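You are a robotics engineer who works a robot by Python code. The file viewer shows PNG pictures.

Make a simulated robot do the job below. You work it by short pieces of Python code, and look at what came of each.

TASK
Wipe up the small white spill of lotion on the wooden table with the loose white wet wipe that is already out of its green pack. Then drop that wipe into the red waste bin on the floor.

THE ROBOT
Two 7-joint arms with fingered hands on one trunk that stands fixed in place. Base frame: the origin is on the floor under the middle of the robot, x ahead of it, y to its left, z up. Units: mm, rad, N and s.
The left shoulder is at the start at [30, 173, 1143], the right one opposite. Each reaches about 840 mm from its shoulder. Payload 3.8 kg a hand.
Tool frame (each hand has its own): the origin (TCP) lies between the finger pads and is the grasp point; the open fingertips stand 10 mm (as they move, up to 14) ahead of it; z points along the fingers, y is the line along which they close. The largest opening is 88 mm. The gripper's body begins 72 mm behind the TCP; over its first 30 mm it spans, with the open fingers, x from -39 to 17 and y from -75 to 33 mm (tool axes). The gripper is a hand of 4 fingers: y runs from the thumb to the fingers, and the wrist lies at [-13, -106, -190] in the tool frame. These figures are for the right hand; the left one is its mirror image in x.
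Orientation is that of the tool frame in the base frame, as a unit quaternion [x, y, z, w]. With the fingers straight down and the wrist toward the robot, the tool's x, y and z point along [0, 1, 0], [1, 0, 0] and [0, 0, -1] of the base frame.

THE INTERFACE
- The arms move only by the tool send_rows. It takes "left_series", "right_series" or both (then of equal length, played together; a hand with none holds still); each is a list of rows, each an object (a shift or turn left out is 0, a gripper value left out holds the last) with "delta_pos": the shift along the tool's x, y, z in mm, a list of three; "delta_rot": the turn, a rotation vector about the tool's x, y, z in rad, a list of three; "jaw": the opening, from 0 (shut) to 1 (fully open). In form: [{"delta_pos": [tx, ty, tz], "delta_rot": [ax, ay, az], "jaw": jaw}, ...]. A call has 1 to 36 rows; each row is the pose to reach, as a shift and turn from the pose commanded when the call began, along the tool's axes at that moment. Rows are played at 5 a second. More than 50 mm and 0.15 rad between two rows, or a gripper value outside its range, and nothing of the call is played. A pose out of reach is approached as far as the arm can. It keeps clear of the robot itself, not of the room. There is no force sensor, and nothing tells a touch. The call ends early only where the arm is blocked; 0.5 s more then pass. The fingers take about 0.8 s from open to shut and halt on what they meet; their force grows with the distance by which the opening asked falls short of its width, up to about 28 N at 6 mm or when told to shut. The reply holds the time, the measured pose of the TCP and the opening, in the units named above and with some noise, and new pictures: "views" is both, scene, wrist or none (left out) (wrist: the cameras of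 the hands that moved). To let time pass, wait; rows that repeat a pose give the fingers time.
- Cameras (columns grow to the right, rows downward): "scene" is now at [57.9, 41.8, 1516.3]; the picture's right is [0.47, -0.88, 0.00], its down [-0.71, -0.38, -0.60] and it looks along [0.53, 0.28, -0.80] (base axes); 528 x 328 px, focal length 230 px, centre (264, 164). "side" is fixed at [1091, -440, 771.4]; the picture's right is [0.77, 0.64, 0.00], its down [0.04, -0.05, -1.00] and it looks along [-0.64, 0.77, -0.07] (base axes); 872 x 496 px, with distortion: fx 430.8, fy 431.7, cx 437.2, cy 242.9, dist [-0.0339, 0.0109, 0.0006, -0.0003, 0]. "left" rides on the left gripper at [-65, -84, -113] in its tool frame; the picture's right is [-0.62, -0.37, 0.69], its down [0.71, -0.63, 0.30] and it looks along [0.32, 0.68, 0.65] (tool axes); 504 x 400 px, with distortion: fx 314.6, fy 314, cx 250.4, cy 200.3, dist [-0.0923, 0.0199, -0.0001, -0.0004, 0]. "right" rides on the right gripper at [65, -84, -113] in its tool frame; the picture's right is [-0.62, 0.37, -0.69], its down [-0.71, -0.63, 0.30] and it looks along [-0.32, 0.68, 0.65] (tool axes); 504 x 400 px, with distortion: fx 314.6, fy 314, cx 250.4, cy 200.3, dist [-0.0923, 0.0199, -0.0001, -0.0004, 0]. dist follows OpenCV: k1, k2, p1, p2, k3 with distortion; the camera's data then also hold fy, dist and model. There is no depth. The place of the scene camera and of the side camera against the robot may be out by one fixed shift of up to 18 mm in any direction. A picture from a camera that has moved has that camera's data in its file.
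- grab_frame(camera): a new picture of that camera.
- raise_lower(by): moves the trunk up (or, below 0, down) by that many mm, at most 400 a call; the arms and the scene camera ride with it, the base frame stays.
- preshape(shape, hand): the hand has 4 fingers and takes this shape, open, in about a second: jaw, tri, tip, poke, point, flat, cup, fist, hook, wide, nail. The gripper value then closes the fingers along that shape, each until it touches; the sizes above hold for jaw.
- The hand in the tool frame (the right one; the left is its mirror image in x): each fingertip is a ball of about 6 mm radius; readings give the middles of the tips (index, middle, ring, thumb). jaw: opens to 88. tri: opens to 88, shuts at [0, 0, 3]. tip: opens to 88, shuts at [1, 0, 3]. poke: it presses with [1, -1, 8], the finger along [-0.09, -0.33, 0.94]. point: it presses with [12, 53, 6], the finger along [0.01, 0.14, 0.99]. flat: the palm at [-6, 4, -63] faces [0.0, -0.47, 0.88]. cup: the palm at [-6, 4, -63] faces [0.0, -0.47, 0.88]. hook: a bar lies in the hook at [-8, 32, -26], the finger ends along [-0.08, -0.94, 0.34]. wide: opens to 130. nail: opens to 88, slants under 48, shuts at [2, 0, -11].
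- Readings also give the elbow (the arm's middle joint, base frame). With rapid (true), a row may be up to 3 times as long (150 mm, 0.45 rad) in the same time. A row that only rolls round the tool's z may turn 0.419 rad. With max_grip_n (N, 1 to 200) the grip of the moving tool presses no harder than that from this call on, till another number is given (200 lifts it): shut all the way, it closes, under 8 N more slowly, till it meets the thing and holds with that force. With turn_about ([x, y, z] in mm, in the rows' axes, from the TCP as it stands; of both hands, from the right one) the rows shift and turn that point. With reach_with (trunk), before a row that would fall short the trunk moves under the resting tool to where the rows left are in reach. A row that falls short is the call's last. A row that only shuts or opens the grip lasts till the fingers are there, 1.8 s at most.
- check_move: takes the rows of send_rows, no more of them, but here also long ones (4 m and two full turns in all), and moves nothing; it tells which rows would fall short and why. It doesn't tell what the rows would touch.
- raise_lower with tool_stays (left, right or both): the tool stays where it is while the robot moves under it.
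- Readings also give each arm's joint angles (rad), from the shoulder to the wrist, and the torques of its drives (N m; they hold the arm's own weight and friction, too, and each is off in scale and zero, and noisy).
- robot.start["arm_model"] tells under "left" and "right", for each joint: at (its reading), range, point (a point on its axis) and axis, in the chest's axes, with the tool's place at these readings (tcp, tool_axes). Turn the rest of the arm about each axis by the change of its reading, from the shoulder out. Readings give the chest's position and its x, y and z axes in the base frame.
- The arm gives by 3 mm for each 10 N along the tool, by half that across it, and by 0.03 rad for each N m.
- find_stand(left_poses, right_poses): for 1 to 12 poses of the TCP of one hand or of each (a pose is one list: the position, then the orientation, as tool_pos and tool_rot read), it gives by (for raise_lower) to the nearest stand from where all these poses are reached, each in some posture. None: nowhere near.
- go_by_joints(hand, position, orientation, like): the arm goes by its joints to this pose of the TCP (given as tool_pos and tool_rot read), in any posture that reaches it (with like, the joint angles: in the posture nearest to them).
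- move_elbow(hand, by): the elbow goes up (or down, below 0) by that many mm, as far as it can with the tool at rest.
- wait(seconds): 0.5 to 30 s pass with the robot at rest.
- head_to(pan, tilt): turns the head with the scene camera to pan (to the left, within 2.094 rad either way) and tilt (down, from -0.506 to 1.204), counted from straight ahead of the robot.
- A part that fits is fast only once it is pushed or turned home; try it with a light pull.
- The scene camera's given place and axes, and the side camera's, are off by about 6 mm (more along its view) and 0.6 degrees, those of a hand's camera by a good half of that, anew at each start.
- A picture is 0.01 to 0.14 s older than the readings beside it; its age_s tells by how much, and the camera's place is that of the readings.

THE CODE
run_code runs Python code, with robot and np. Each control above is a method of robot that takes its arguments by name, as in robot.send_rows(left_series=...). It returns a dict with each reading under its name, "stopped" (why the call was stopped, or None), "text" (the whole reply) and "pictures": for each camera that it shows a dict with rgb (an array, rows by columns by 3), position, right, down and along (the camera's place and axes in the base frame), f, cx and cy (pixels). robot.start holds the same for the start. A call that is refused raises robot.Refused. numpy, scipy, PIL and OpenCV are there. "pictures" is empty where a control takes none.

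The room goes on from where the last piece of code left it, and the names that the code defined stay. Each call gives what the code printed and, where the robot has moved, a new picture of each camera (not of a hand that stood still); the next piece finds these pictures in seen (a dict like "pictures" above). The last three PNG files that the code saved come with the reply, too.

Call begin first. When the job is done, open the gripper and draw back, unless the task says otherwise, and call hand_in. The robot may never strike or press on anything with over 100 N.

Request:
begin()

```text
The code runs in /workdir/runs/start0.
clock: 0.0
left_tool_pos: [320.3, 478.1, 1039.8]
left_tool_rot: [0.707, 0.707, 0.0, 0.0]
left_width: 87.7
left_shape: jaw
left_fingertips: [[-4.6, 48.5, 1.5], [9.4, 49.9, 3.1], [23.5, 49.9, -0.4], [0.3, -49.7, 1.8]]
left_joint angles: [0.716, 0.061, -0.26, 2.077, 0.827, 0.504, -1.726]
left_joint torques: [-1.11, -8.71, 1.63, -5.09, 0.22, 0.18, 0.09]
left_elbow: [69.0, 323.6, 1427.3]
right_tool_pos: [571.0, 19.1, 981.0]
right_tool_rot: [0.707, 0.707, 0.001, 0.0]
right_width: 87.6
right_shape: jaw
right_fingertips: [[5.3, 49.6, 1.9], [-9.7, 49.5, 2.3], [-23.1, 50.1, 0.1], [-0.2, -50.2, 1.7]]
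right_joint angles: [-0.37, 0.857, 0.028, 1.655, 1.71, -0.524, -1.618]
right_joint torques: [-1.37, -9.71, -0.16, -1.18, -0.23, 0.16, 0.14]
right_elbow: [278.9, -143.4, 1352.9]
trunk travel left (down, up): [-150.0, 440.0]
chest position: [0.1, 0.4, 1142.7]
chest axes: [[1.0, 0.0, -0.0002], [0.0, 1.0, -0.0001], [0.0002, 0.0001, 1.0]]
head pan, tilt: [0.492, 0.932]
at 0 s; pictures: scene, right, left, side
```

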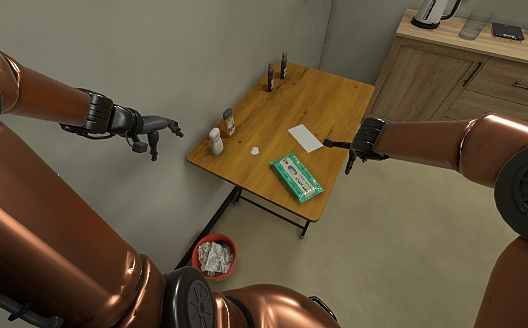

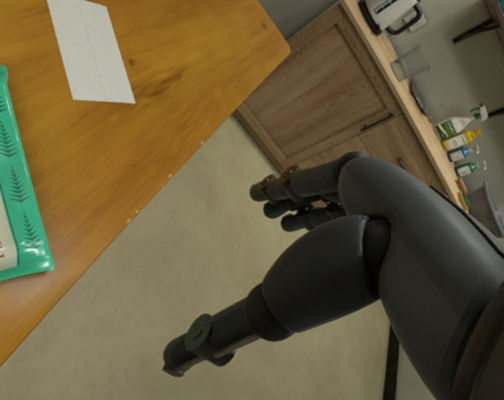

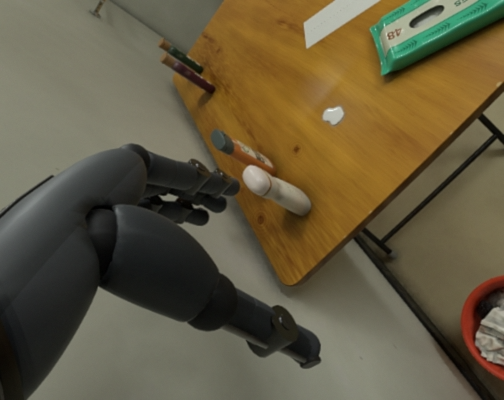

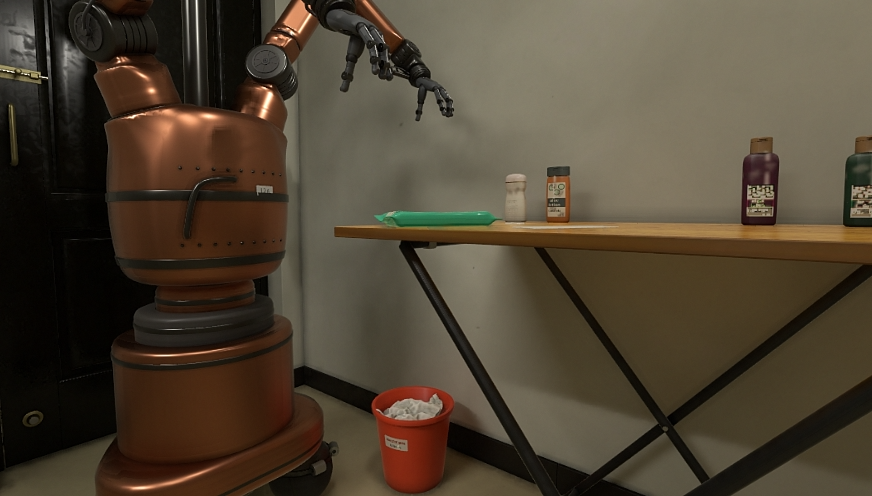

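```python
import numpy as np, cv2, json
from PIL import Image
S=robot.start
print(S.keys())
for k,p in S['pictures'].items():
    print(k,{a:(b if a!='rgb' else b.shape) for a,b in p.items()})
    Image.fromarray(p['rgb']).save(f's_{k}.png')
print(S['arm_model'])
im=Image.fromarray(S['pictures']['scene']['rgb']).crop((160,30,400,300)).resize((960,1080),Image.BICUBIC);im.save('a.png')
```

```text
dict_keys(['stopped', 'text', 'clock', 'left_tool_pos', 'left_tool_rot', 'left_width', 'left_shape', 'left_fingertips', 'left_joint angles', 'left_joint torques', 'left_elbow', 'right_tool_pos', 'right_tool_rot', 'right_width', 'right_shape', 'right_fingertips', 'right_joint angles', 'right_joint torques', 'right_elbow', 'trunk travel left (down, up)', 'chest position', 'chest axes', 'head pan, tilt', 'pictures', 'arm_model'])
scene {'position': array([  57.9,   41.8, 1516.3]), 'right': array([ 0.4726, -0.8813,  0.    ]), 'down': array([-0.7076, -0.3795, -0.5961]), 'along': array([ 0.5253,  0.2817, -0.8029]), 'f': 229.7, 'cx': 264.0, 'cy': 164.0, 'age_s': 0.044, 'rgb': (328, 528, 3)}
right {'position': array([ 488.1,   85.8, 1093.1]), 'right': array([ 0.367 , -0.6211,  0.6925]), 'down': array([-0.6298, -0.7138, -0.3064]), 'along': array([ 0.6846, -0.3237, -0.6531]), 'f': 314.6, 'cx': 250.4, 'cy': 200.3, 'fy': 314.0, 'dist': array([-0.0923,  0.0199, -0.0001, -0.0004,  0.    ]), 'model': 'radial', 'age_s': 0.018, 'rgb': (400, 504, 3)}
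left {'position': array([ 236.1,  412.9, 1154.1]), 'right': array([-0.3684, -0.6186, -0.694 ]), 'down': array([-0.6291,  0.7154, -0.3038]), 'along': array([ 0.6844,  0.3247, -0.6527]), 'f': 314.6, 'cx': 250.4, 'cy': 200.3, 'fy': 314.0, 'dist': array([-0.0923,  0.0199, -0.0001, -0.0004,  0.    ]), 'model': 'radial', 'age_s': 0.015, 'rgb': (400, 504, 3)}
side {'position': array([1091. , -440. ,  771.4]), 'right': array([0.7704, 0.6375, 0.    ]), 'down': array([ 0.0429, -0.0519, -0.9977]), 'along': array([-0.6361,  0.7687, -0.0674]), 'f': 430.8, 'cx': 437.2, 'cy': 242.9, 'fy': 431.7, 'dist': array([-0.0339,  0.0109,  0.0006, -0.0003,  0.    ]), 'model': 'radial', 'age_s': 0.064, 'rgb': (496, 872, 3)}
{'left': {'at': [0.71611, 0.06039, -0.26023, 2.07694, 0.82781, 0.5051, -1.72648], 'range': [[-2.25147, 2.25147], [-1.46608, 2.05949], [-2.56563, 2.56563], [0.03491, 2.56563], [-2.86234, 2.86234], [-2.00713, 2.00713], [-3.00197, 3.00197]], 'point': [[29.8, 119.1, -148.3], [29.7, 173.3, 0.3], [34.1, 210.0, 89.7], [64.2, 322.5, 286.2], [119.7, 392.8, 238.3], [214.1, 489.6, 87.7], [256.3, 489.6, 31.8]], 'axis': [[-0.0002, 0.3428, 0.9394], [-0.6564, 0.7087, -0.2587], [-0.0453, -0.3794, -0.9241], [-0.828, 0.5318, -0.1777], [-0.4669, -0.4782, 0.7439], [-0.7889, -0.155, -0.5947], [-0.602, -0.0001, 0.7985]], 'slides': [False, False, False, False, False, False, False], 'tcp': [320.1, 477.0, -102.1], 'tool_axes': [[0.0, 1.0, 0.0002], [1.0, 0.0, 0.0002], [0.0002, 0.0002, -1.0]]}, 'right': {'at': [-0.36914, 0.85696, 0.02705, 1.65457, 1.71007, -0.52412, -1.61757], 'range': [[-2.25147, 2.25147], [-1.46608, 2.05949], [-2.56563, 2.56563], [0.03491, 2.56563], [-2.86234, 2.86234], [-2.00713, 2.00713], [-3.00197, 3.00197]], 'point': [[29.8, -119.3, -148.3], [29.7, -173.6, 0.2], [97.9, -170.5, 68.8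], [278.3, -145.5, 206.8], [356.4, -95.2, 165.5], [465.6, 6.0, 28.5], [507.7, 6.0, -27.4]], 'axis': [[0.0002, 0.343, -0.9393], [-0.3609, 0.8761, 0.3198], [0.7047, 0.0316, 0.7088], [-0.3773, 0.8627, 0.3367], [0.5397, 0.5003, -0.6771], [0.7977, -0.0468, 0.6012], [0.6019, 0.0004, -0.7986]], 'slides': [False, False, False, False, False, False, False], 'tcp': [571.5, 18.7, -161.3], 'tool_axes': [[-0.0002, 1.0, 0.0003], [1.0, 0.0002, 0.0001], [0.0001, 0.0003, -1.0]]}}
at 0 s; pictures: s_left.png, s_side.png, a.png
```

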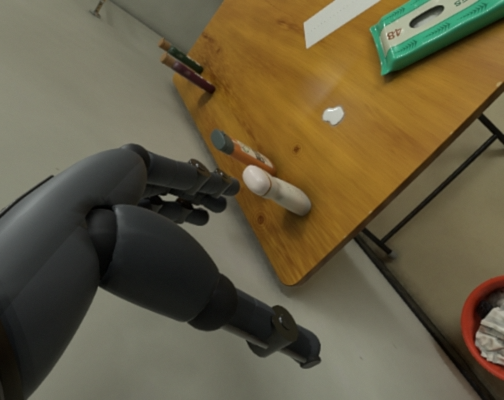

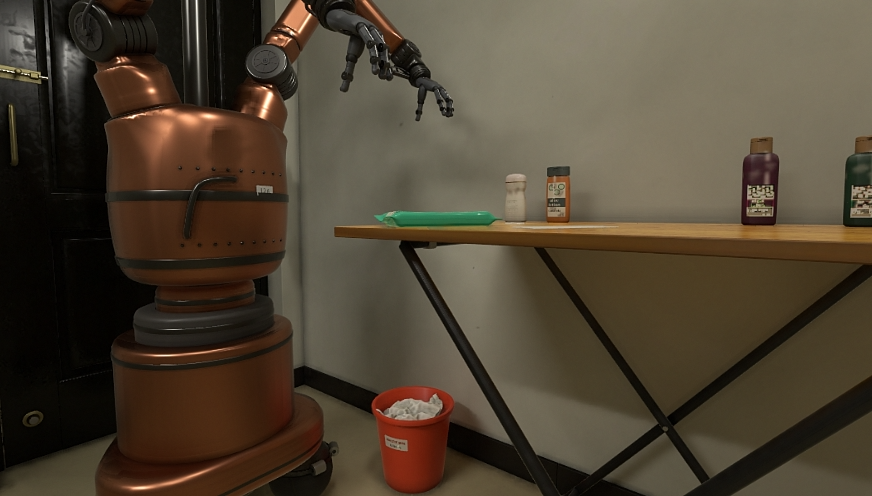

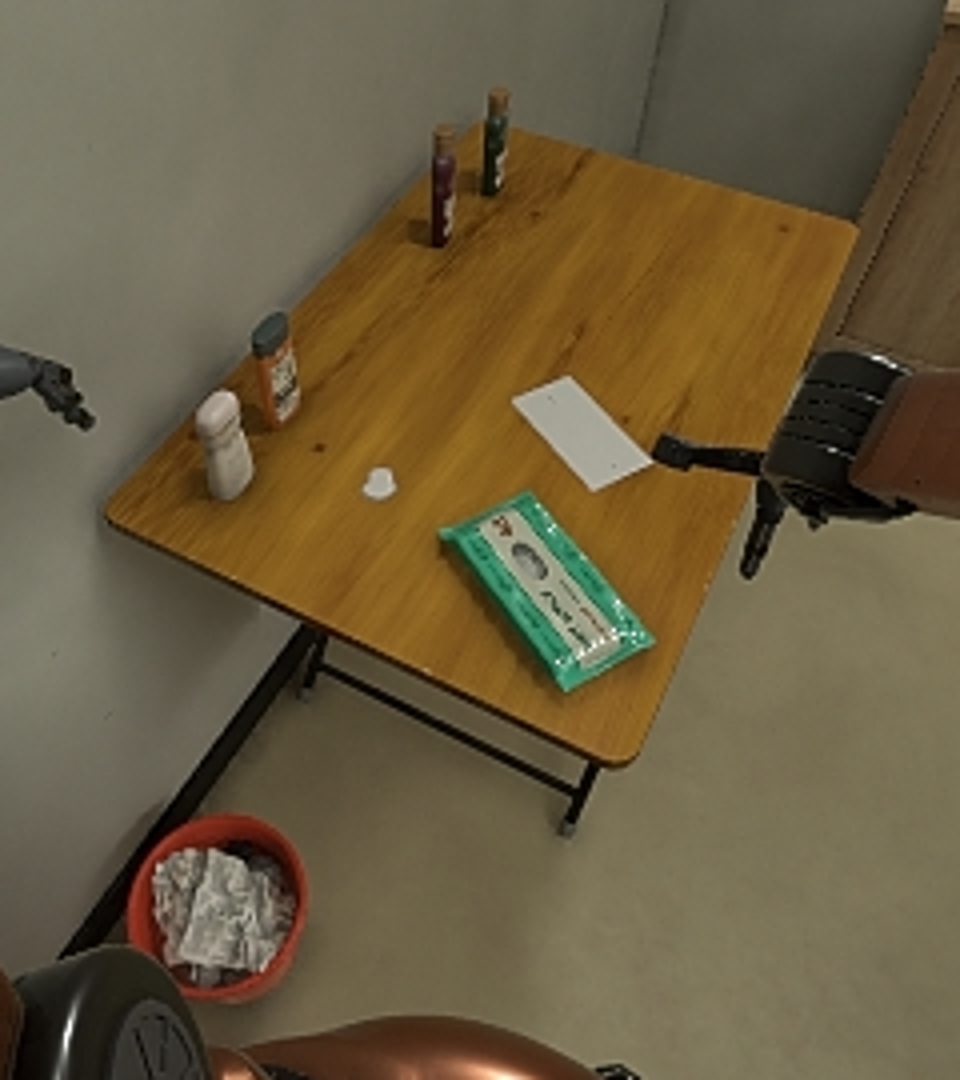

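```python
from scipy.spatial.transform import Rotation as Rot
def ray(p,u,v):
    fx=p['f'];fy=p.get('fy',fx)
    K=np.array([[fx,0,p['cx']],[0,fy,p['cy']],[0,0,1]])
    d=np.array(p.get('dist',np.zeros(5)),float)
    n=cv2.undistortPoints(np.array([[[u,v]]],float),K,d)[0,0]
    r=n[0]*np.array(p['right'])+n[1]*np.array(p['down'])+np.array(p['along'])
    return np.array(p['position'],float),r/np.linalg.norm(r)
def onz(p,u,v,z):
    o,r=ray(p,u,v);return o+r*(z-o[2])/r[2]
def tri(*obs):
    A=np.zeros((3,3));b=np.zeros(3);rs=[]
    for p,u,v in obs:
        o,r=ray(p,u,v);M=np.eye(3)-np.outer(r,r);A+=M;b+=M@o;rs.append((o,M))
    x=np.linalg.solve(A,b)
    return x.round(1),[round(np.linalg.norm(M@(x-o)),1) for o,M in rs]
def proj(p,X):
    X=np.atleast_2d(np.array(X,float))-p['position']
    c=np.stack([X@p['right'],X@p['down'],X@p['along']],1)
    fx=p['f'];fy=p.get('fy',fx)
    K=np.array([[fx,0,p['cx']],[0,fy,p['cy']],[0,0,1]])
    return cv2.projectPoints(c,np.zeros(3),np.zeros(3),K,np.array(p.get('dist',np.zeros(5)),float))[0][:,0]
P0=S['pictures'];sc,ri,le,si=P0['scene'],P0['right'],P0['left'],P0['side']
print('spill',tri((sc,255,151),(le,333,115)))
print('wipe',tri((sc,288,130),(le,306,49)),tri((sc,302.5,124),(le,303,23)))
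print(tri((sc,323.7,145.5),(ri,135,103)),tri((sc,308.2,152.7),(ri,73,99)),tri((sc,302.5,124),(ri,107,7),(le,303,23)))
print('tablecorner',tri((sc,186,158.5),(le,287,287)),tri((sc,316,221.5),(si,335,228)))
print('bin',tri((sc,214.5,256.5),(si,412,404)))
print('bin bottom',onz(si,413,484,0))
def crop(p,box,s,name):
    Image.fromarray(p['rgb']).crop(box).resize(((box[2]-box[0])*s,(box[3]-box[1])*s),Image.BICUBIC).save(name)
crop(ri,(0,0,250,200),4,'a.png');crop(le,(250,0,500,200),4,'b.png');crop(si,(330,160,730,280),3,'c.png')
```

```text
spill (array([617.6, 387.4, 754.5]), [np.float64(16.3), np.float64(16.3)])
wipe (array([804.8, 317.1, 751.6]), [np.float64(16.8), np.float64(16.8)]) (array([875.9, 273.1, 751. ]), [np.float64(17.3), np.float64(17.3)])
(array([647. , 113.2, 902.4]), [np.float64(11.8), np.float64(11.8)]) (array([741.9, 185.3, 719.4]), [np.float64(12.7), np.float64(12.7)]) (array([878.6, 273.3, 751.9]), [np.float64(19.5), np.float64(4.7), np.float64(15.3)])
tablecorner (array([437.7, 614.9, 767.6]), [np.float64(17.0), np.float64(17.0)]) (array([435.9,  40.2, 742.4]), [np.float64(11.5), np.float64(11.5)])
bin (array([239.9, 452.6, 208.1]), [np.float64(13.1), np.float64(13.1)])
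bin bottom [287.69736769 421.94758044   0.        ]
at 0 s; pictures: a.png, b.png, c.png
```

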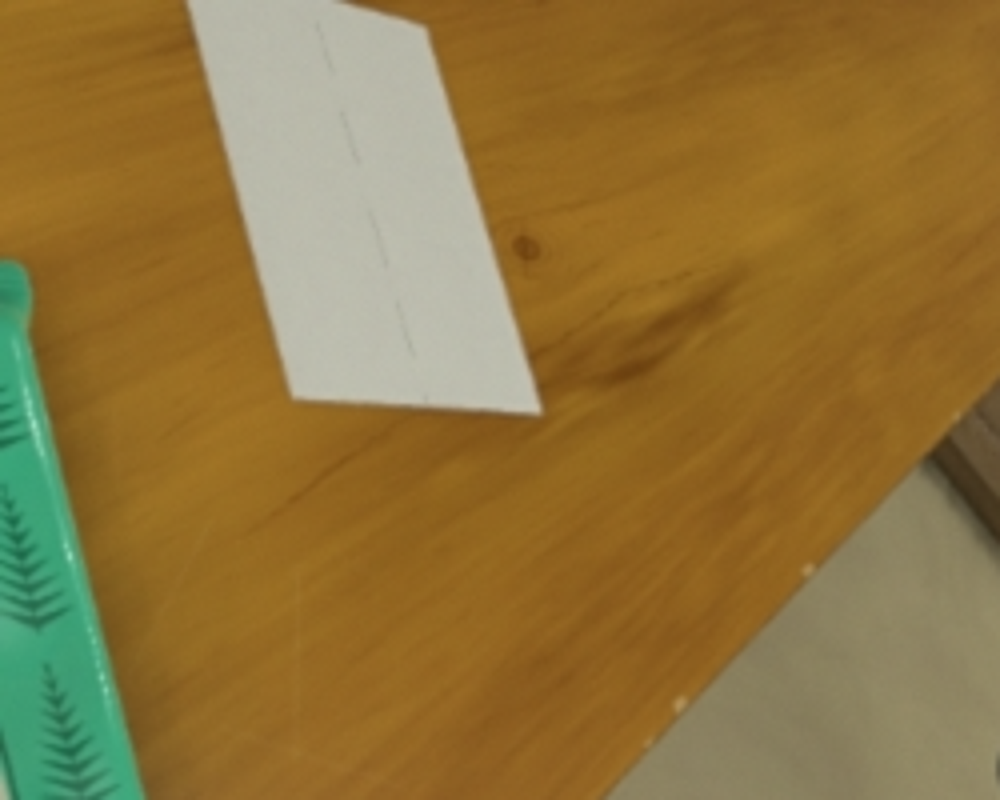

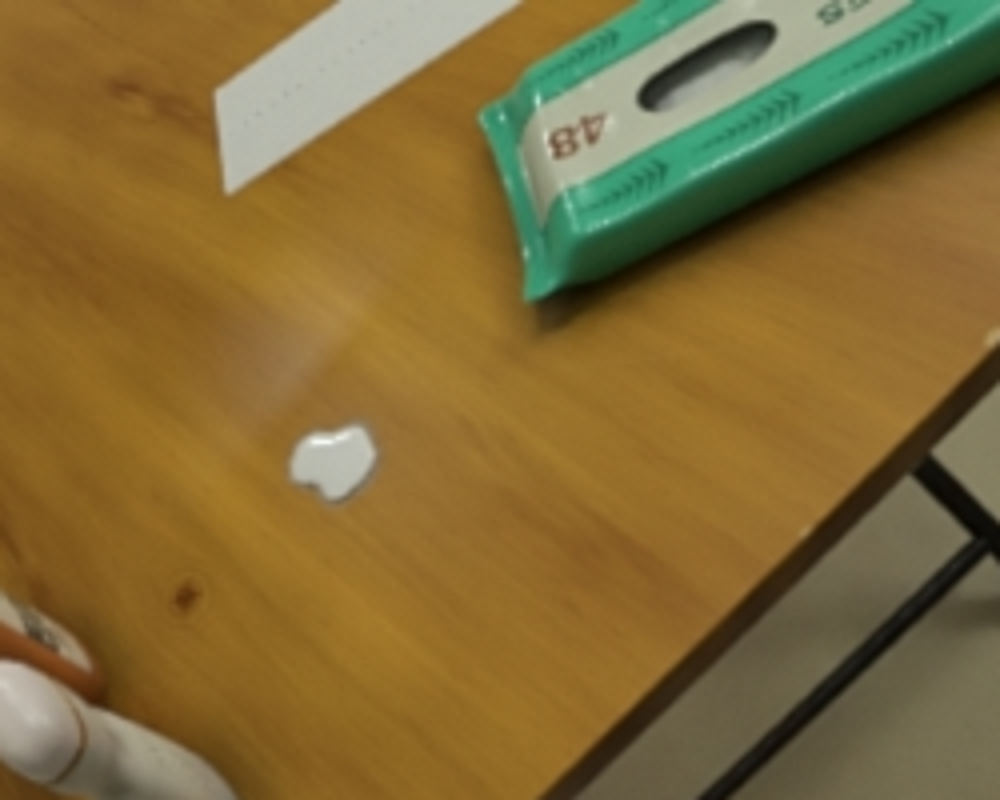

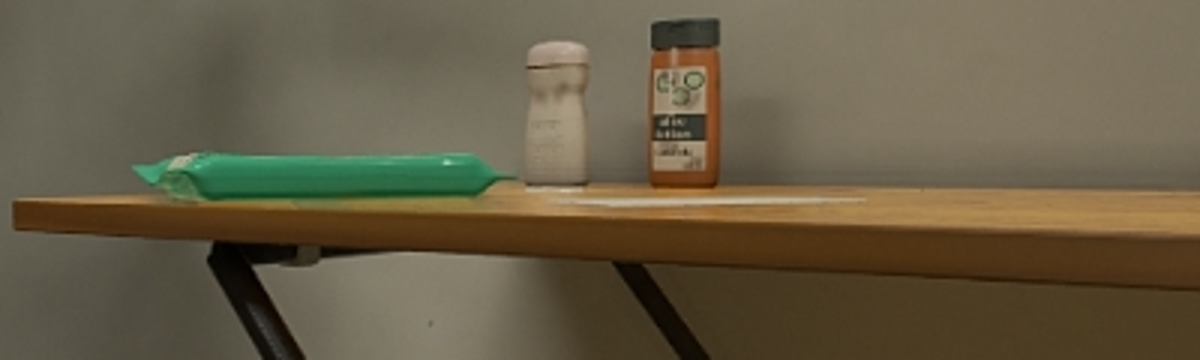

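```python
print(tri((ri,106.8,6.8),(le,303.7,22.8)))
print('knot', tri((sc,239.5,142),(le,297,149)))
for z in (745,755):
    print(z,'spill',onz(le,333,115.5,z),onz(sc,255,151,z))
    for n,(p,u,v) in dict(r1=(ri,73.3,99.5),r2=(ri,135.4,103.5),r3=(ri,106.8,6.8),l3=(le,303.7,22.8),l4=(le,306.8,48.5),s1=(sc,308.2,152.7),s2=(sc,323.7,145.5),s3=(sc,302.5,124),s4=(sc,288,130),packL=(le,382,75),packL2=(le,370,28),b1=(le,302,207),b2=(le,268,169),tc=(le,287,287)).items():
        print(n,onz(p,u,v,z).round(0))
```

```text
(array([889.6, 277.9, 754. ]), [np.float64(4.4), np.float64(4.4)])
knot (array([618.2, 467.6, 767.8]), [np.float64(14.7), np.float64(14.7)])
745 spill [647.51389839 393.53779704 745.        ] [606.24882736 380.44680783 745.        ]
r1 [736. 187. 745.]
r2 [807. 142. 745.]
r3 [894. 280. 745.]
l3 [913. 275. 745.]
l4 [839. 320. 745.]
s1 [707. 172. 745.]
s2 [778. 127. 745.]
s3 [861. 263. 745.]
s4 [791. 307. 745.]
packL [624. 296. 745.]
packL2 [723. 234. 745.]
b1 [559. 539. 745.]
b2 [686. 548. 745.]
tc [469. 638. 745.]
755 spill [637.45733769 394.01108482 755.        ] [599.13941692 376.05621004 755.        ]
r1 [729. 184. 755.]
r2 [798. 141. 755.]
r3 [882. 274. 755.]
l3 [896. 278. 755.]
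l4 [824. 322. 755.]
s1 [699. 171. 755.]
s2 [769. 126. 755.]
s3 [850. 260. 755.]
s4 [782. 304. 755.]
packL [614. 299. 755.]
packL2 [711. 239. 755.]
b1 [551. 536. 755.]
b2 [675. 545. 755.]
tc [463. 633. 755.]
at 0 s; pictures: none, as the robot has not moved
```

```python
R0=np.array([[0,1,0],[1,0,0],[0,0,-1.]]).T
def ori(yaw,ty=0,tx=0):
    # yaw: direction of tool y in the base (deg); ty: turn about tool y; tx: turn about tool x
    return Rot.from_euler('z',yaw,degrees=True).as_matrix()@R0@Rot.from_euler('y',ty,degrees=True).as_matrix()@Rot.from_euler('x',tx,degrees=True).as_matrix()
def quat(R): return Rot.from_matrix(R).as_quat().tolist()
def pose(p,R): return list(map(float,p))+quat(R)
for name,p in [('mid',(810,230,757)),('near',(780,190,757)),('spill',(640,394,757))]:
  for yaw in (-32,0,20,55):
    for ty,tx in ((0,0),(15,0),(-15,0),(30,0),(-30,0),(0,-15),(0,-30)):
        R=ori(yaw,ty,tx);w=np.array(p)+R@np.array([13,-106,-190])
        d=np.linalg.norm(w-np.array([30,173,993]))
        if d<660 and name!='spill':
            r=robot.find_stand(left_poses=[pose(p,R)])
            print(name,yaw,ty,tx,w.round(),round(d),r['text'][:100].replace('\n',' '))
```

```text
mid -32 30 0 [676. 215. 928.] 650 by: None
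mid 0 0 -15 [658. 243. 913.] 637 by: None
mid 0 0 -30 [623. 243. 869.] 610 by: None
mid 20 -30 0 [674. 294. 915.] 660 by: None
mid 20 0 -15 [663. 190. 913.] 638 by: None
mid 20 0 -30 [630. 178. 869.] 613 by: None
mid 55 -30 0 [662. 204. 915.] 638 by: None
near -32 15 0 [671. 215. 944.] 644 by: None
near -32 30 0 [646. 175. 928.] 619 by: None
near -32 0 -15 [658. 281. 913.] 643 by: None
near -32 0 -30 [628. 300. 869.] 624 by: None
near 0 0 0 [674. 203. 947.] 646 by: None
near 0 15 0 [674. 153. 944.] 646 by: None
near 0 -15 0 [674. 252. 937.] 651 by: None
near 0 30 0 [674. 106. 928.] 651 by: None
near 0 0 -15 [628. 203. 913.] 604 by: None
near 0 0 -30 [593. 203. 869.] 578 by: -100.0
near 20 0 0 [676. 166. 947.] 648 by: None
near 20 -15 0 [659. 212. 937.] 633 by: None
near 20 -30 0 [644. 254. 915.] 624 by: None
near 20 0 -15 [633. 150. 913.] 609 by: None
near 20 0 -30 [600. 138. 869.] 584 by: None
near 55 -15 0 [669. 139. 937.] 642 by: None
near 55 -30 0 [632. 164. 915.] 607 by: None
near 55 0 -30 [662.  44. 869.] 657 by: None
at 0 s; pictures: scene, side
```

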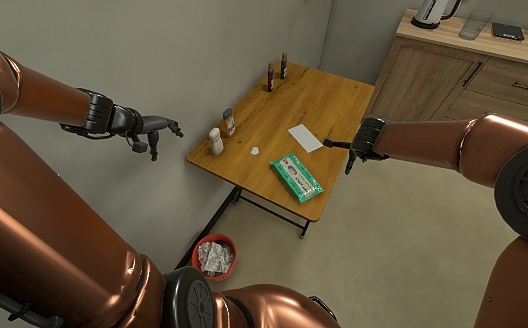

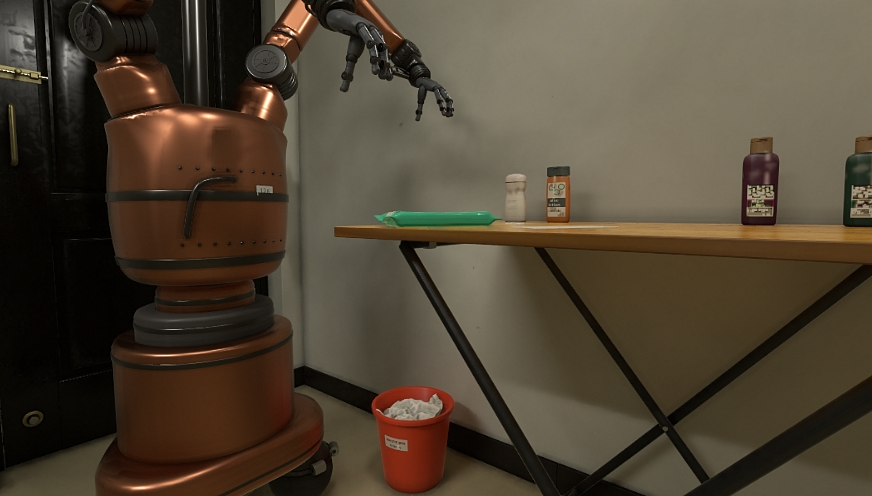

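```python
from scipy.optimize import least_squares
AM=S['arm_model']
def fk(h,q,chest=(0,0,0),pts=False):
    m=AM[h];R=np.eye(3);t=np.zeros(3);P=[]
    for i in range(7):
        a=np.array(m['axis'][i]);a=a/np.linalg.norm(a);p=np.array(m['point'][i])
        P.append(R@p+t+chest)
        Ri=Rot.from_rotvec(a*(q[i]-m['at'][i])).as_matrix()
        t=R@(p-Ri@p)+t;R=R@Ri
    T=R@np.array(m['tcp'])+t+chest;RR=R@np.array(m['tool_axes']).T
    return (T,RR,np.array(P)) if pts else (T,RR)
m=AM['left']
# closest points of axes
def cp(i,j,m):
    a,b=np.array(m['axis'][i]),np.array(m['axis'][j]);p,q=np.array(m['point'][i]),np.array(m['point'][j])
    s=np.linalg.lstsq(np.stack([a,-b],1),q-p,rcond=None)[0];return (p+a*s[0]).round(1),(q+b*s[1]).round(1)
for i in range(6):print(i,cp(i,i+1,m))
for q4 in (0.035,0.1,0.2,0.3,0.5,0.7,1.0):
    q=np.array(m['at']);q[3]=q4
    T,R,P=fk('left',q,pts=True);print(q4,np.linalg.norm(P[5]-P[1]).round(1))
def ik(h,p,R,chest,q0=None,n=1,seed=0):
    m=AM[h];lo,hi=np.array(m['range']).T;rng=np.random.default_rng(seed);out=[]
    for k in range(n):
        qs=np.array(q0 if q0 is not None else m['at']) if k==0 else rng.uniform(lo,hi)
        qs=np.clip(qs,lo+.03,hi-.03)
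        def f(q):
            T,RR=fk(h,q,np.array(chest));return np.r_[T-p,200*Rot.from_matrix(RR@R.T).as_rotvec(),0.3*(q-qs)]
        s=least_squares(f,qs,bounds=(lo+.02,hi-.02));out.append((np.linalg.norm(s.fun[:6]),s.x))
    return out
for tx in (-20,-30,-40,-50):
  for p in [(810,230,757),(780,190,757),(760,190,757)]:
    R=ori(0,0,tx);w=np.array(p)+R@np.array([13,-106,-190]);r=robot.find_stand(left_poses=[pose(p,R)])
    e,q=ik('left',np.array(p),R,(0,0,993))[0]
    print(p,tx,round(np.linalg.norm(w-[30,173,993])),r['text'][:60],round(e,1),q.round(2))
```

```text
0 (array([ 29.8, 173.3,   0.3]), array([ 29.7, 173.3,   0.3]))
1 (array([ 29.7, 173.3,   0.3]), array([ 29.7, 173.3,   0.3]))
2 (array([ 44.3, 295.6, 298.2]), array([ 64.2, 322.5, 286.2]))
3 (array([ 64.2, 322.5, 286.2]), array([ 75.3, 347.3, 309.1]))
4 (array([214.2, 489.6,  87.7]), array([214.2, 489.6,  87.8]))
5 (array([214.1, 489.6,  87.7]), array([214.1, 489.6,  87.7]))
0.035 621.1
0.1 622.7
0.2 623.9
0.3 623.6
0.5 618.3
0.7 606.7
1.0 578.2
(810, 230, 757) -20 626 by: None 2.4 [ 0.1   1.58 -0.58  0.23  0.6   0.33 -0.43]
(780, 190, 757) -20 594 by: None 0.0 [ 0.07  1.3  -0.08  0.85  1.19 -0.08 -1.47]
(760, 190, 757) -20 574 by: -100.0 0.0 [ 0.2   1.22  0.19  1.03  0.83 -0.23 -1.33]
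(810, 230, 757) -30 610 by: None 0.0 [ 0.32  1.45  0.48  0.64  0.54 -0.14 -1.4 ]
(780, 190, 757) -30 578 by: -100.0 0.0 [ 0.35  1.33  0.49  1.    0.29 -0.38 -1.11]
(760, 190, 757) -30 558 by: -100.0 0.0 [ 0.39  1.27  0.5   1.15  0.22 -0.46 -1.05]
(810, 230, 757) -40 602 by: None 0.0 [ 0.46  1.52  0.78  0.75 -0.27 -0.31 -0.93]
(780, 190, 757) -40 570 by: -100.0 15.4 [ 0.04  1.33 -0.28  1.02  2.84  0.57 -2.98]
(760, 190, 757) -40 551 by: -100.0 17.8 [ 0.03  1.27 -0.3   1.17  2.84  0.66 -2.98]
(810, 230, 757) -50 603 by: None 5.5 [ 0.15  1.5  -0.27  0.71  2.84  0.65 -2.98]
(780, 190, 757) -50 571 by: -100.0 20.4 [ 0.08  1.4  -0.29  1.    2.84  0.8  -2.98]
(760, 190, 757) -50 553 by: -100.0 22.9 [ 0.06  1.34 -0.31  1.14  2.84  0.89 -2.98]
at 0 s; pictures: scene, side
```

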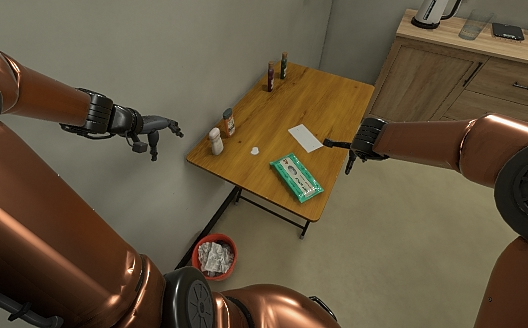

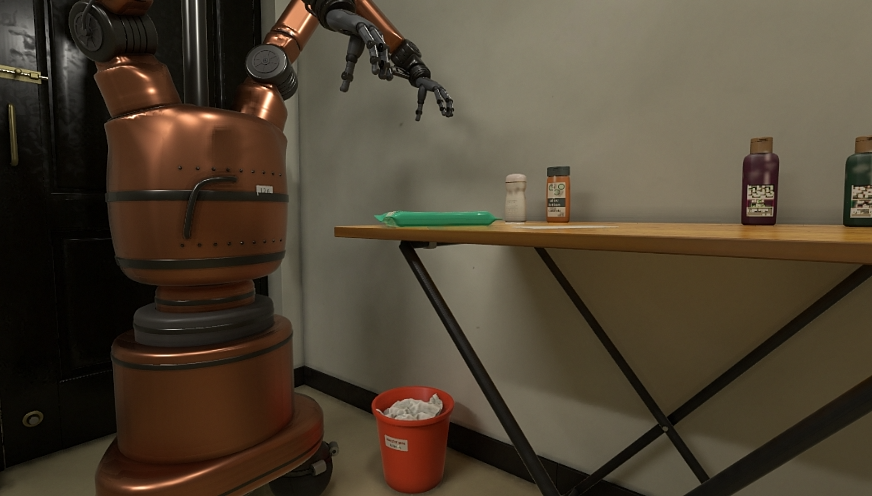

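```python
CMD={h:[np.array(S[h+'_tool_pos'],float),Rot.from_quat(S[h+'_tool_rot']).as_matrix()] for h in ('left','right')}
LAST=S
def sync(r,h):
    CMD[h]=[np.array(r[h+'_tool_pos'],float),Rot.from_quat(r[h+'_tool_rot']).as_matrix()]
def mkrows(h,wps,step=25,astep=0.08):
    p0,Rc=CMD[h];rows=[];pp,RR=p0,Rc;ab=[]
    for wp in wps:
        p=np.array(wp[0],float) if wp[0] is not None else pp
        R=wp[1] if len(wp)>1 and wp[1] is not None else RR
        jaw=wp[2] if len(wp)>2 else None
        rv=Rot.from_matrix(RR.T@R).as_rotvec()
        n=max(1,int(np.ceil(max(np.linalg.norm(p-pp)/step,np.linalg.norm(rv)/astep)-1e-6)))
        for i in range(1,n+1):
            ab.append((pp+(p-pp)*i/n,RR@Rot.from_rotvec(rv*i/n).as_matrix(),jaw))
        pp,RR=p,R
    return ab
def rel(h,ab):
    p0,Rc=CMD[h];rows=[]
    for p,R,j in ab:
        d={'delta_pos':(Rc.T@(p-p0)).tolist(),'delta_rot':Rot.from_matrix(Rc.T@R).as_rotvec().tolist()}
        if j is not None:d['jaw']=float(j)
        rows.append(d)
    return rows
def chk(h,wps):
    return robot.check_move(**{h+'_series':rel(h,mkrows(h,wps,1000,3))})['text']
def rep(r,h):
    p=np.array(r[h+'_tool_pos']);R=Rot.from_quat(r[h+'_tool_rot']).as_matrix()
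    print(h,'pos',p,'err',(p-CMD[h][0]).round(1),'rot err',Rot.from_matrix(R@CMD[h][1].T).as_rotvec().round(3),'w',r[h+'_width'],'stopped',r['stopped'])
    print('   q',r[h+'_joint angles'],'tau',r[h+'_joint torques'],'elbow',r[h+'_elbow'],'chest',r['chest position'])
def mv(h,wps,step=25,astep=0.08,quiet=False,**kw):
    global LAST
    ab=mkrows(h,wps,step,astep)
    while ab:
        c,ab=ab[:36],ab[36:]
        r=robot.send_rows(**{h+'_series':rel(h,c)},**kw);LAST=r
        CMD[h]=[c[-1][0],c[-1][1]]
        if r['stopped']:
            rep(r,h);print(r['text']);sync(r,h);return r
    if not quiet:rep(r,h)
    return r
print(chk('right',[((470,-130,1000),ori(35))]))
r=mv('right',[((470,-130,1000),ori(35))])
r=robot.raise_lower(by=-150,tool_stays='both');print(r['text'])
```

```text
every row is in reach
right fingertips at the last pose, as now bent (base frame): [[508.0, -98.0, 999.0], [517.0, -109.0, 998.0], [525.0, -120.0, 1001.0], [430.0, -159.0, 1000.0]]
right pos [ 470.9 -130.1 1004.6] err [ 0.9 -0.1  4.6] rot err [-0.002  0.001 -0.   ] w 87.6 stopped None
   q [0.496, 0.476, 0.564, 2.121, 2.033, -0.194, -2.841] tau [0.0, -7.82, 0.92, -0.55, 0.2, 0.57, 0.13] elbow [192.3, -329.8, 1376.5] chest [-0.1, 0.5, 1143.1]
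clock: 4.9
left_tool_pos: [320.7, 476.6, 1041.2]
left_tool_rot: [0.707, 0.707, 0.0, 0.0]
left_width: 87.7
left_shape: jaw
left_fingertips: [[-4.6, 48.5, 1.5], [9.4, 49.9, 3.1], [23.5, 49.9, -0.4], [0.3, -49.7, 1.8]]
left_joint angles: [0.691, -0.159, -0.148, 1.829, 0.342, 0.824, -1.114]
left_joint torques: [-0.8, -6.56, 1.94, -5.87, 0.37, -0.24, 0.05]
left_elbow: [14.2, 277.4, 1302.2]
right_tool_pos: [471.1, -129.5, 1002.1]
right_tool_rot: [0.462, 0.887, -0.002, 0.0]
right_width: 87.6
right_shape: jaw
right_fingertips: [[5.3, 49.6, 1.9], [-9.7, 49.5, 2.3], [-23.1, 50.1, 0.1], [-0.2, -50.2, 1.7]]
right_joint angles: [0.965, 0.489, 1.384, 1.927, 2.25, -0.747, -3.011]
right_joint torques: [-0.04, -6.12, 1.85, -0.94, 0.06, 0.71, 0.18]
right_elbow: [147.9, -373.6, 1222.0]
trunk travel left (down, up): [0.0, 590.0]
chest position: [-1.1, 0.4, 996.8]
chest axes: [[1.0, 0.0, -0.0002], [0.0, 1.0, 0.0], [0.0002, 0.0, 1.0]]
head pan, tilt: [0.492, 0.932]
at 5 s; pictures: scene, right, side
```

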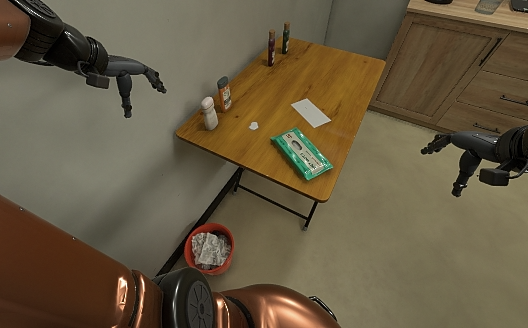

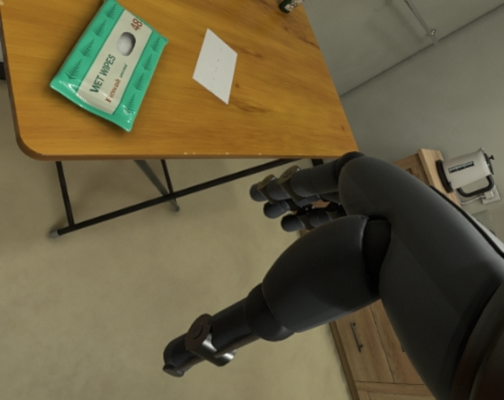

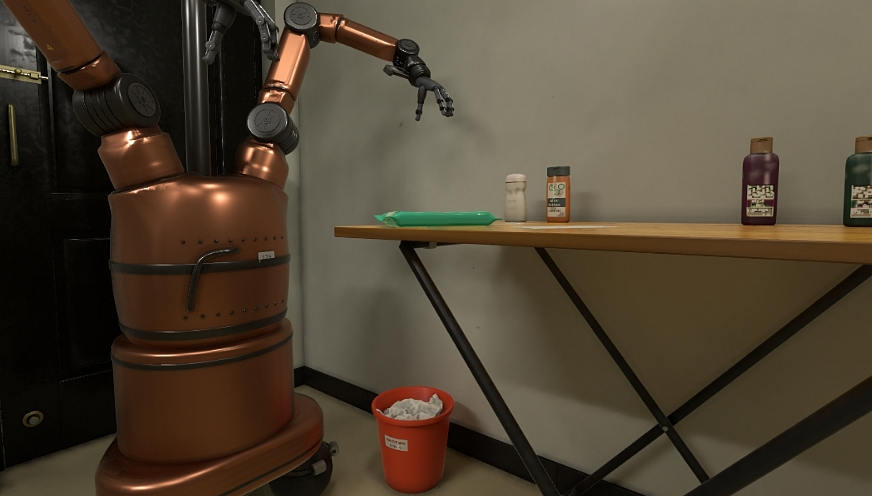

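```python
sync(r,'right');CMD['right']=[np.array([470,-130,1000.]),ori(35)]
RI1=seen['right'];SC1=seen['scene']
print(chk('left',[((420,400,980),ori(-10)),((560,330,900),ori(-20))]))
r=mv('left',[((420,400,980),ori(-10)),((560,330,900),ori(-20))])
LE1=robot.grab_frame(camera='left')['pictures']['left']
```

```text
every row is in reach
left fingertips at the last pose, as now bent (base frame): [[604.0, 308.0, 899.0], [610.0, 320.0, 898.0], [615.0, 334.0, 901.0], [513.0, 346.0, 900.0]]
left pos [559.7 329.4 898.7] err [-0.3 -0.6 -1.3] rot err [0.    0.003 0.004] w 87.7 stopped None
   q [0.38, 0.494, 0.044, 1.567, 0.202, 0.492, -0.956] tau [-3.25, -13.01, 3.18, -5.46, 0.27, -0.32, 0.05] elbow [201.3, 330.5, 1225.8] chest [-1.1, 0.5, 996.7]
at 8 s; pictures: scene, left, side
```

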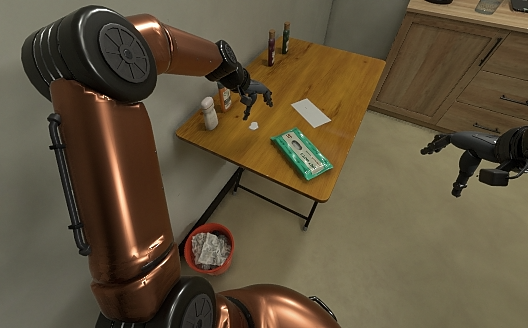

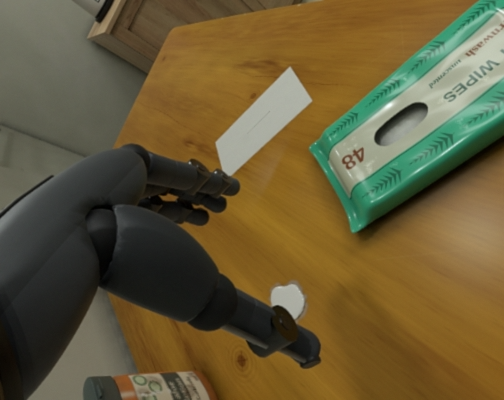

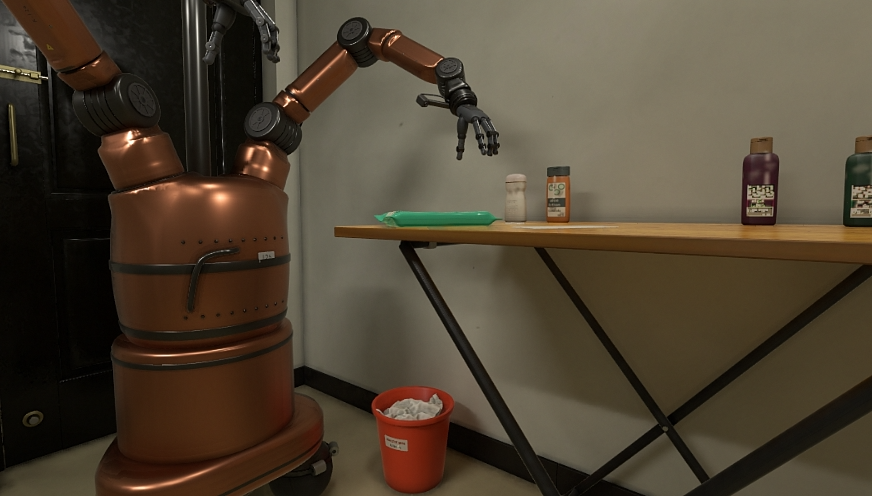

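```python
print(chk('left',[((660,330,870),ori(-20,10)),((720,230,860),ori(-32,25))]))
r=mv('left',[((600,390,870),ori(-5,0))])
LE2=robot.grab_frame(camera='left')['pictures']['left']
r=mv('left',[((660,330,870),ori(-20,10)),((720,230,860),ori(-32,25))])
LE3=robot.grab_frame(camera='left')['pictures']['left']
crop(LE1,(0,0,504,400),2,'a.png');crop(LE2,(0,0,504,400),2,'b.png');crop(LE3,(0,0,504,400),2,'c.png')
```

```text
every row is in reach
left fingertips at the last pose, as now bent (base frame): [[760.0, 200.0, 857.0], [767.0, 211.0, 862.0], [774.0, 220.0, 871.0], [678.0, 256.0, 860.0]]
left pos [599.4 387.6 870.7] err [-0.6 -2.4  0.7] rot err [-0.006  0.    -0.002] w 87.7 stopped None
   q [0.347, 0.648, -0.094, 1.361, 0.201, 0.449, -0.756] tau [-4.48, -14.59, 2.13, -5.75, 0.08, -0.39, 0.07] elbow [239.1, 328.6, 1191.2] chest [-1.0, 0.4, 996.7]
left pos [720.7 230.3 860.8] err [0.7 0.3 0.8] rot err [ 0.005 -0.001 -0.   ] w 87.7 stopped None
   q [-0.051, 0.962, -0.232, 1.08, -0.087, 0.328, -0.784] tau [-5.33, -14.78, 1.62, -6.27, 0.06, -0.6, 0.1] elbow [312.7, 219.1, 1146.2] chest [-1.0, 0.5, 996.7]
at 11 s; pictures: scene, left, side, a.png, b.png, c.png
```

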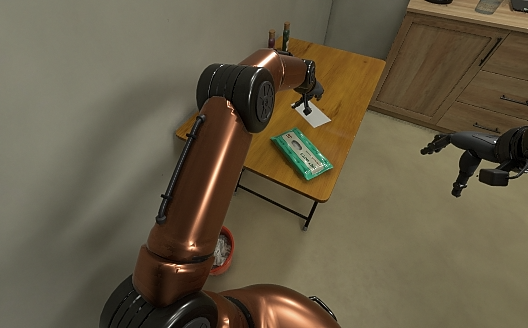

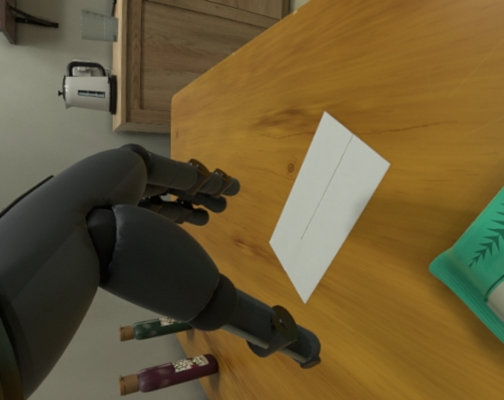

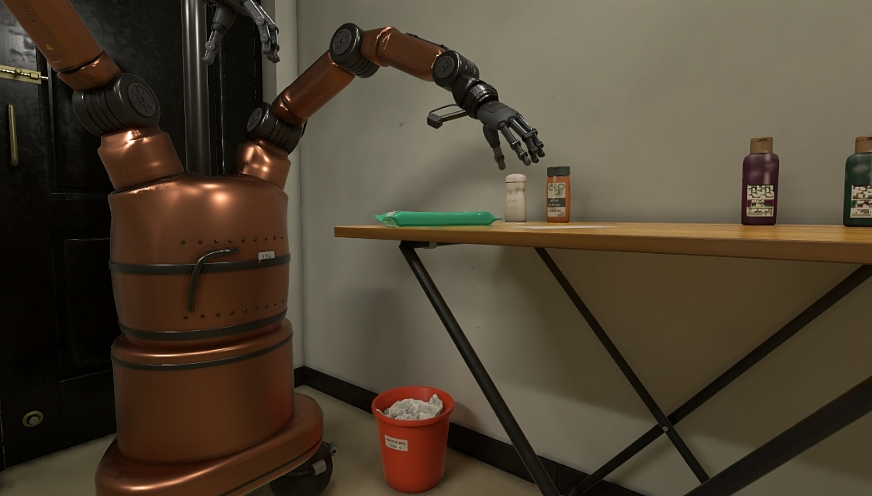

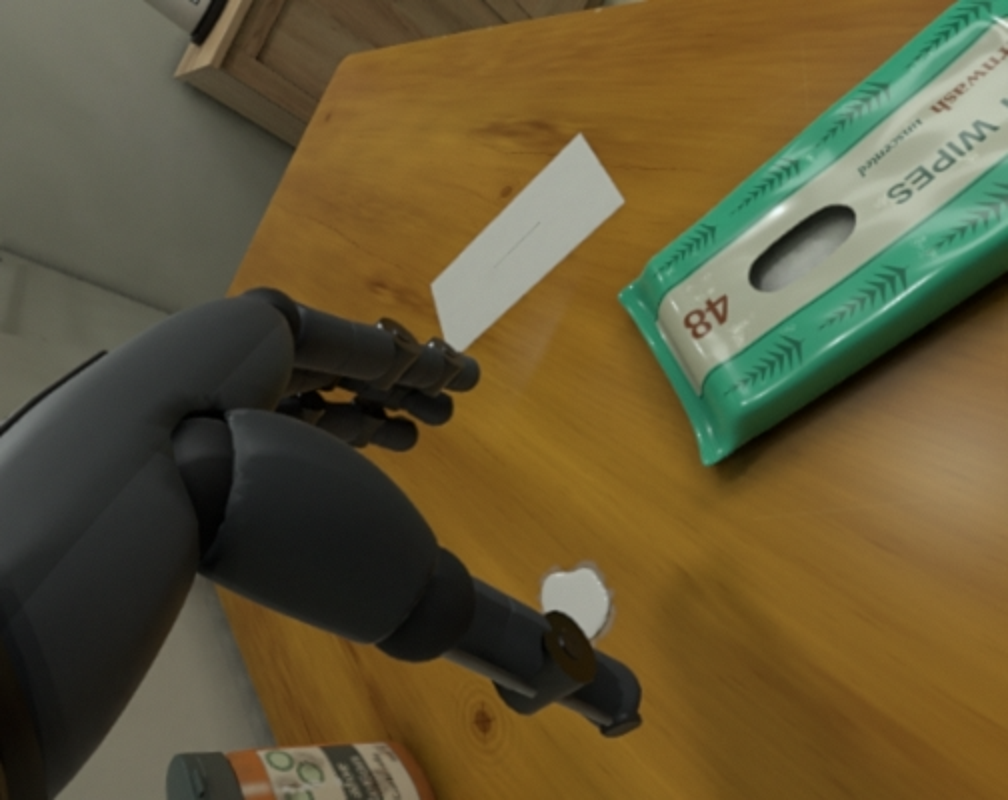

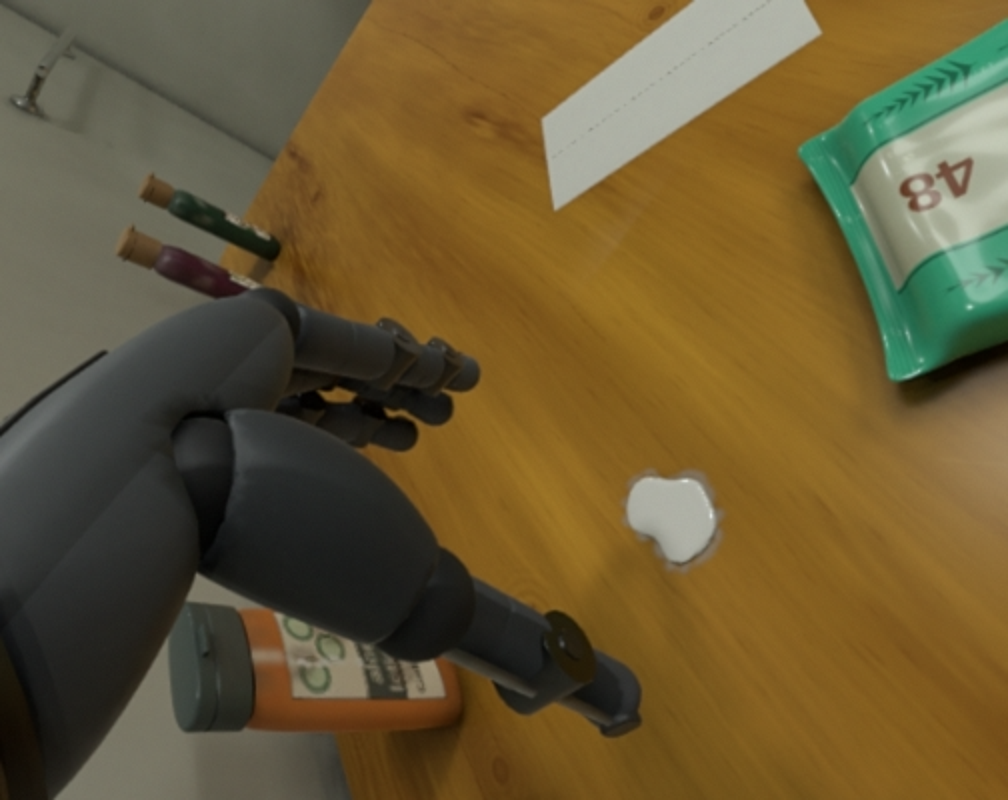

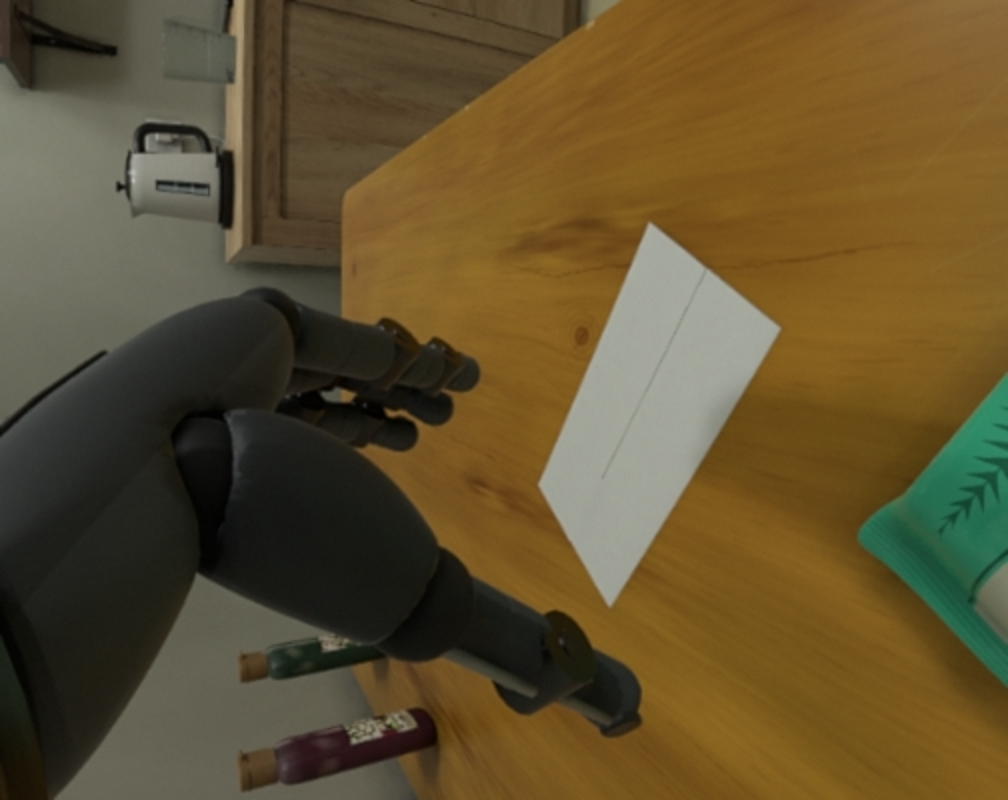

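```python
h=lambda u,v:(u/2-.25,v/2-.25)
c1=tri((LE1,*h(624,202)),(LE2,*h(822,33)),(LE3,*h(781,328)),(ri,73,99.2),(RI1,193,78));print(c1)
c2=tri((LE1,*h(581,133)),(LE3,*h(650,222)),(ri,135.2,103.2),(RI1,227.5,104));print(c2)
c3=tri((LE1,*h(431,286)),(LE2,*h(542,119)),(LE3,*h(539,485)),(ri,106.6,6.6),(le,303.5,22.5),(RI1,237,54));print(c3)
c4=tri((LE2,*h(555,210)),(LE3,*h(610,606)),(le,306.5,48.3),(RI1,208,28));print(c4)
print('left only',tri((LE1,*h(624,202)),(LE2,*h(822,33)),(LE3,*h(781,328))),tri((LE2,*h(555,210)),(LE3,*h(610,606)),(le,306.5,48.3)),tri((LE1,*h(431,286)),(LE2,*h(542,119)),(LE3,*h(539,485)),(le,303.5,22.5)))
print('spill',tri((LE2,*h(675,515)),(le,333,115.3),(LE1,*h(577,602))))
print('pack',tri((LE1,*h(618,297)),(LE2,*h(798,152)),(LE3,*h(859,537))),tri((LE1,*h(705,464)),(LE2,*h(893,381)),(le,382,75)))
for z in (750,754):
  print(z,[onz(LE3,*h(*c),z).round(1) for c in ((781,328),(650,222),(539,485),(610,606),(706,269))])
  print([onz(LE2,*h(*c),z).round(1) for c in ((675,515),(627,510),(640,476),(700,478),(720,517),(680,565))])
  print('pack',[onz(RI1,*c,z+12).round(1) for c in ((50,85),(130,131),(168,40))])
```

```text
(array([736. , 183.7, 751.9]), [np.float64(4.0), np.float64(2.8), np.float64(3.6), np.float64(4.7), np.float64(5.7)])
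(array([803. , 139.9, 753.9]), [np.float64(4.5), np.float64(4.7), np.float64(3.8), np.float64(6.0)])
(array([891.3, 276.8, 752.9]), [np.float64(2.5), np.float64(2.5), np.float64(3.6), np.float64(4.5), np.float64(5.3), np.float64(8.3)])
(array([823.6, 320.8, 751.4]), [np.float64(1.6), np.float64(2.2), np.float64(4.3), np.float64(7.5)])
left only (array([742.3, 181.9, 750. ]), [np.float64(1.2), np.float64(0.5), np.float64(0.8)]) (array([827.9, 321. , 751.3]), [np.float64(1.0), np.float64(0.9), np.float64(1.9)]) (array([900.9, 276.7, 750.8]), [np.float64(0.7), np.float64(0.8), np.float64(0.5), np.float64(1.8)])
spill (array([636.5, 391.8, 753. ]), [np.float64(1.7), np.float64(3.1), np.float64(1.6)])
pack (array([698.1, 242.1, 762.3]), [np.float64(1.3), np.float64(0.9), np.float64(0.8)]) (array([601.6, 301.1, 767.5]), [np.float64(1.8), np.float64(1.3), np.float64(1.4)])
750 [array([741.4, 181.6, 750. ]), array([814.7, 136.6, 750. ]), array([901.4, 277.1, 750. ]), array([828.1, 321.3, 750. ]), array([779.2, 159.2, 750. ])]
[array([636.3, 391.7, 750. ]), array([655.1, 406.6, 750. ]), array([661.6, 391.9, 750. ]), array([639.2, 373.4, 750. ]), array([621.2, 378.6, 750. ]), array([619.6, 404. , 750. ])]
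pack [array([486.8, 118.4, 762. ]), array([575.7,  62.5, 762. ]), array([686.9, 238.9, 762. ])]
754 [array([738.1, 181.6, 754. ]), array([809.9, 137.6, 754. ]), array([894.8, 275.1, 754. ]), array([823. , 318.3, 754. ]), array([775.2, 159.7, 754. ])]
[array([634.1, 390.7, 754. ]), array([652.6, 405.3, 754. ]), array([659. , 390.8, 754. ]), array([637. , 372.6, 754. ]), array([619.3, 377.7, 754. ]), array([617.8, 402.7, 754. ])]
pack [array([485.4, 115.7, 766. ]), array([573.3,  60.4, 766. ]), array([683.3, 234.8, 766. ])]
at 11 s; pictures: none, as the robot has not moved
```

```python
r=mv('left',[((700,230,870),ori(0,0,-5))])
for s in ('cup','hook','flat'):
    r=robot.preshape(shape=s,hand='left');print(s,r['left_fingertips'],r['left_width'])
    p=robot.grab_frame(camera='side')['pictures']['side'];crop(p,(380,40,620,240),4,f'{s}.png')
```

```text
left pos [700.  228.3 870.3] err [ 0.  -1.7  0.3] rot err [ 0.001  0.004 -0.001] w 87.7 stopped None
   q [-0.131, 0.908, -0.401, 1.175, 0.159, 0.337, -0.264] tau [-5.15, -14.26, 0.59, -6.66, 0.01, -0.41, 0.1] elbow [305.1, 210.7, 1162.2] chest [-0.9, 0.4, 996.7]
cup [[-16.0, 78.6, -18.3], [7.8, 90.6, -18.1], [30.8, 82.2, -21.2], [-48.3, 28.6, -26.1]] 57.0
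hook [[-6.9, 28.3, -12.5], [9.4, 32.3, -8.7], [23.8, 29.0, -10.8], [-40.2, 41.3, -34.5]] 40.1
flat [[-9.7, 79.2, -18.5], [9.2, 84.4, -11.8], [27.7, 77.4, -15.7], [-34.9, 46.6, -38.9]] 80.5
at 17 s; pictures: scene, left, side, cup.png, hook.png, flat.png
```

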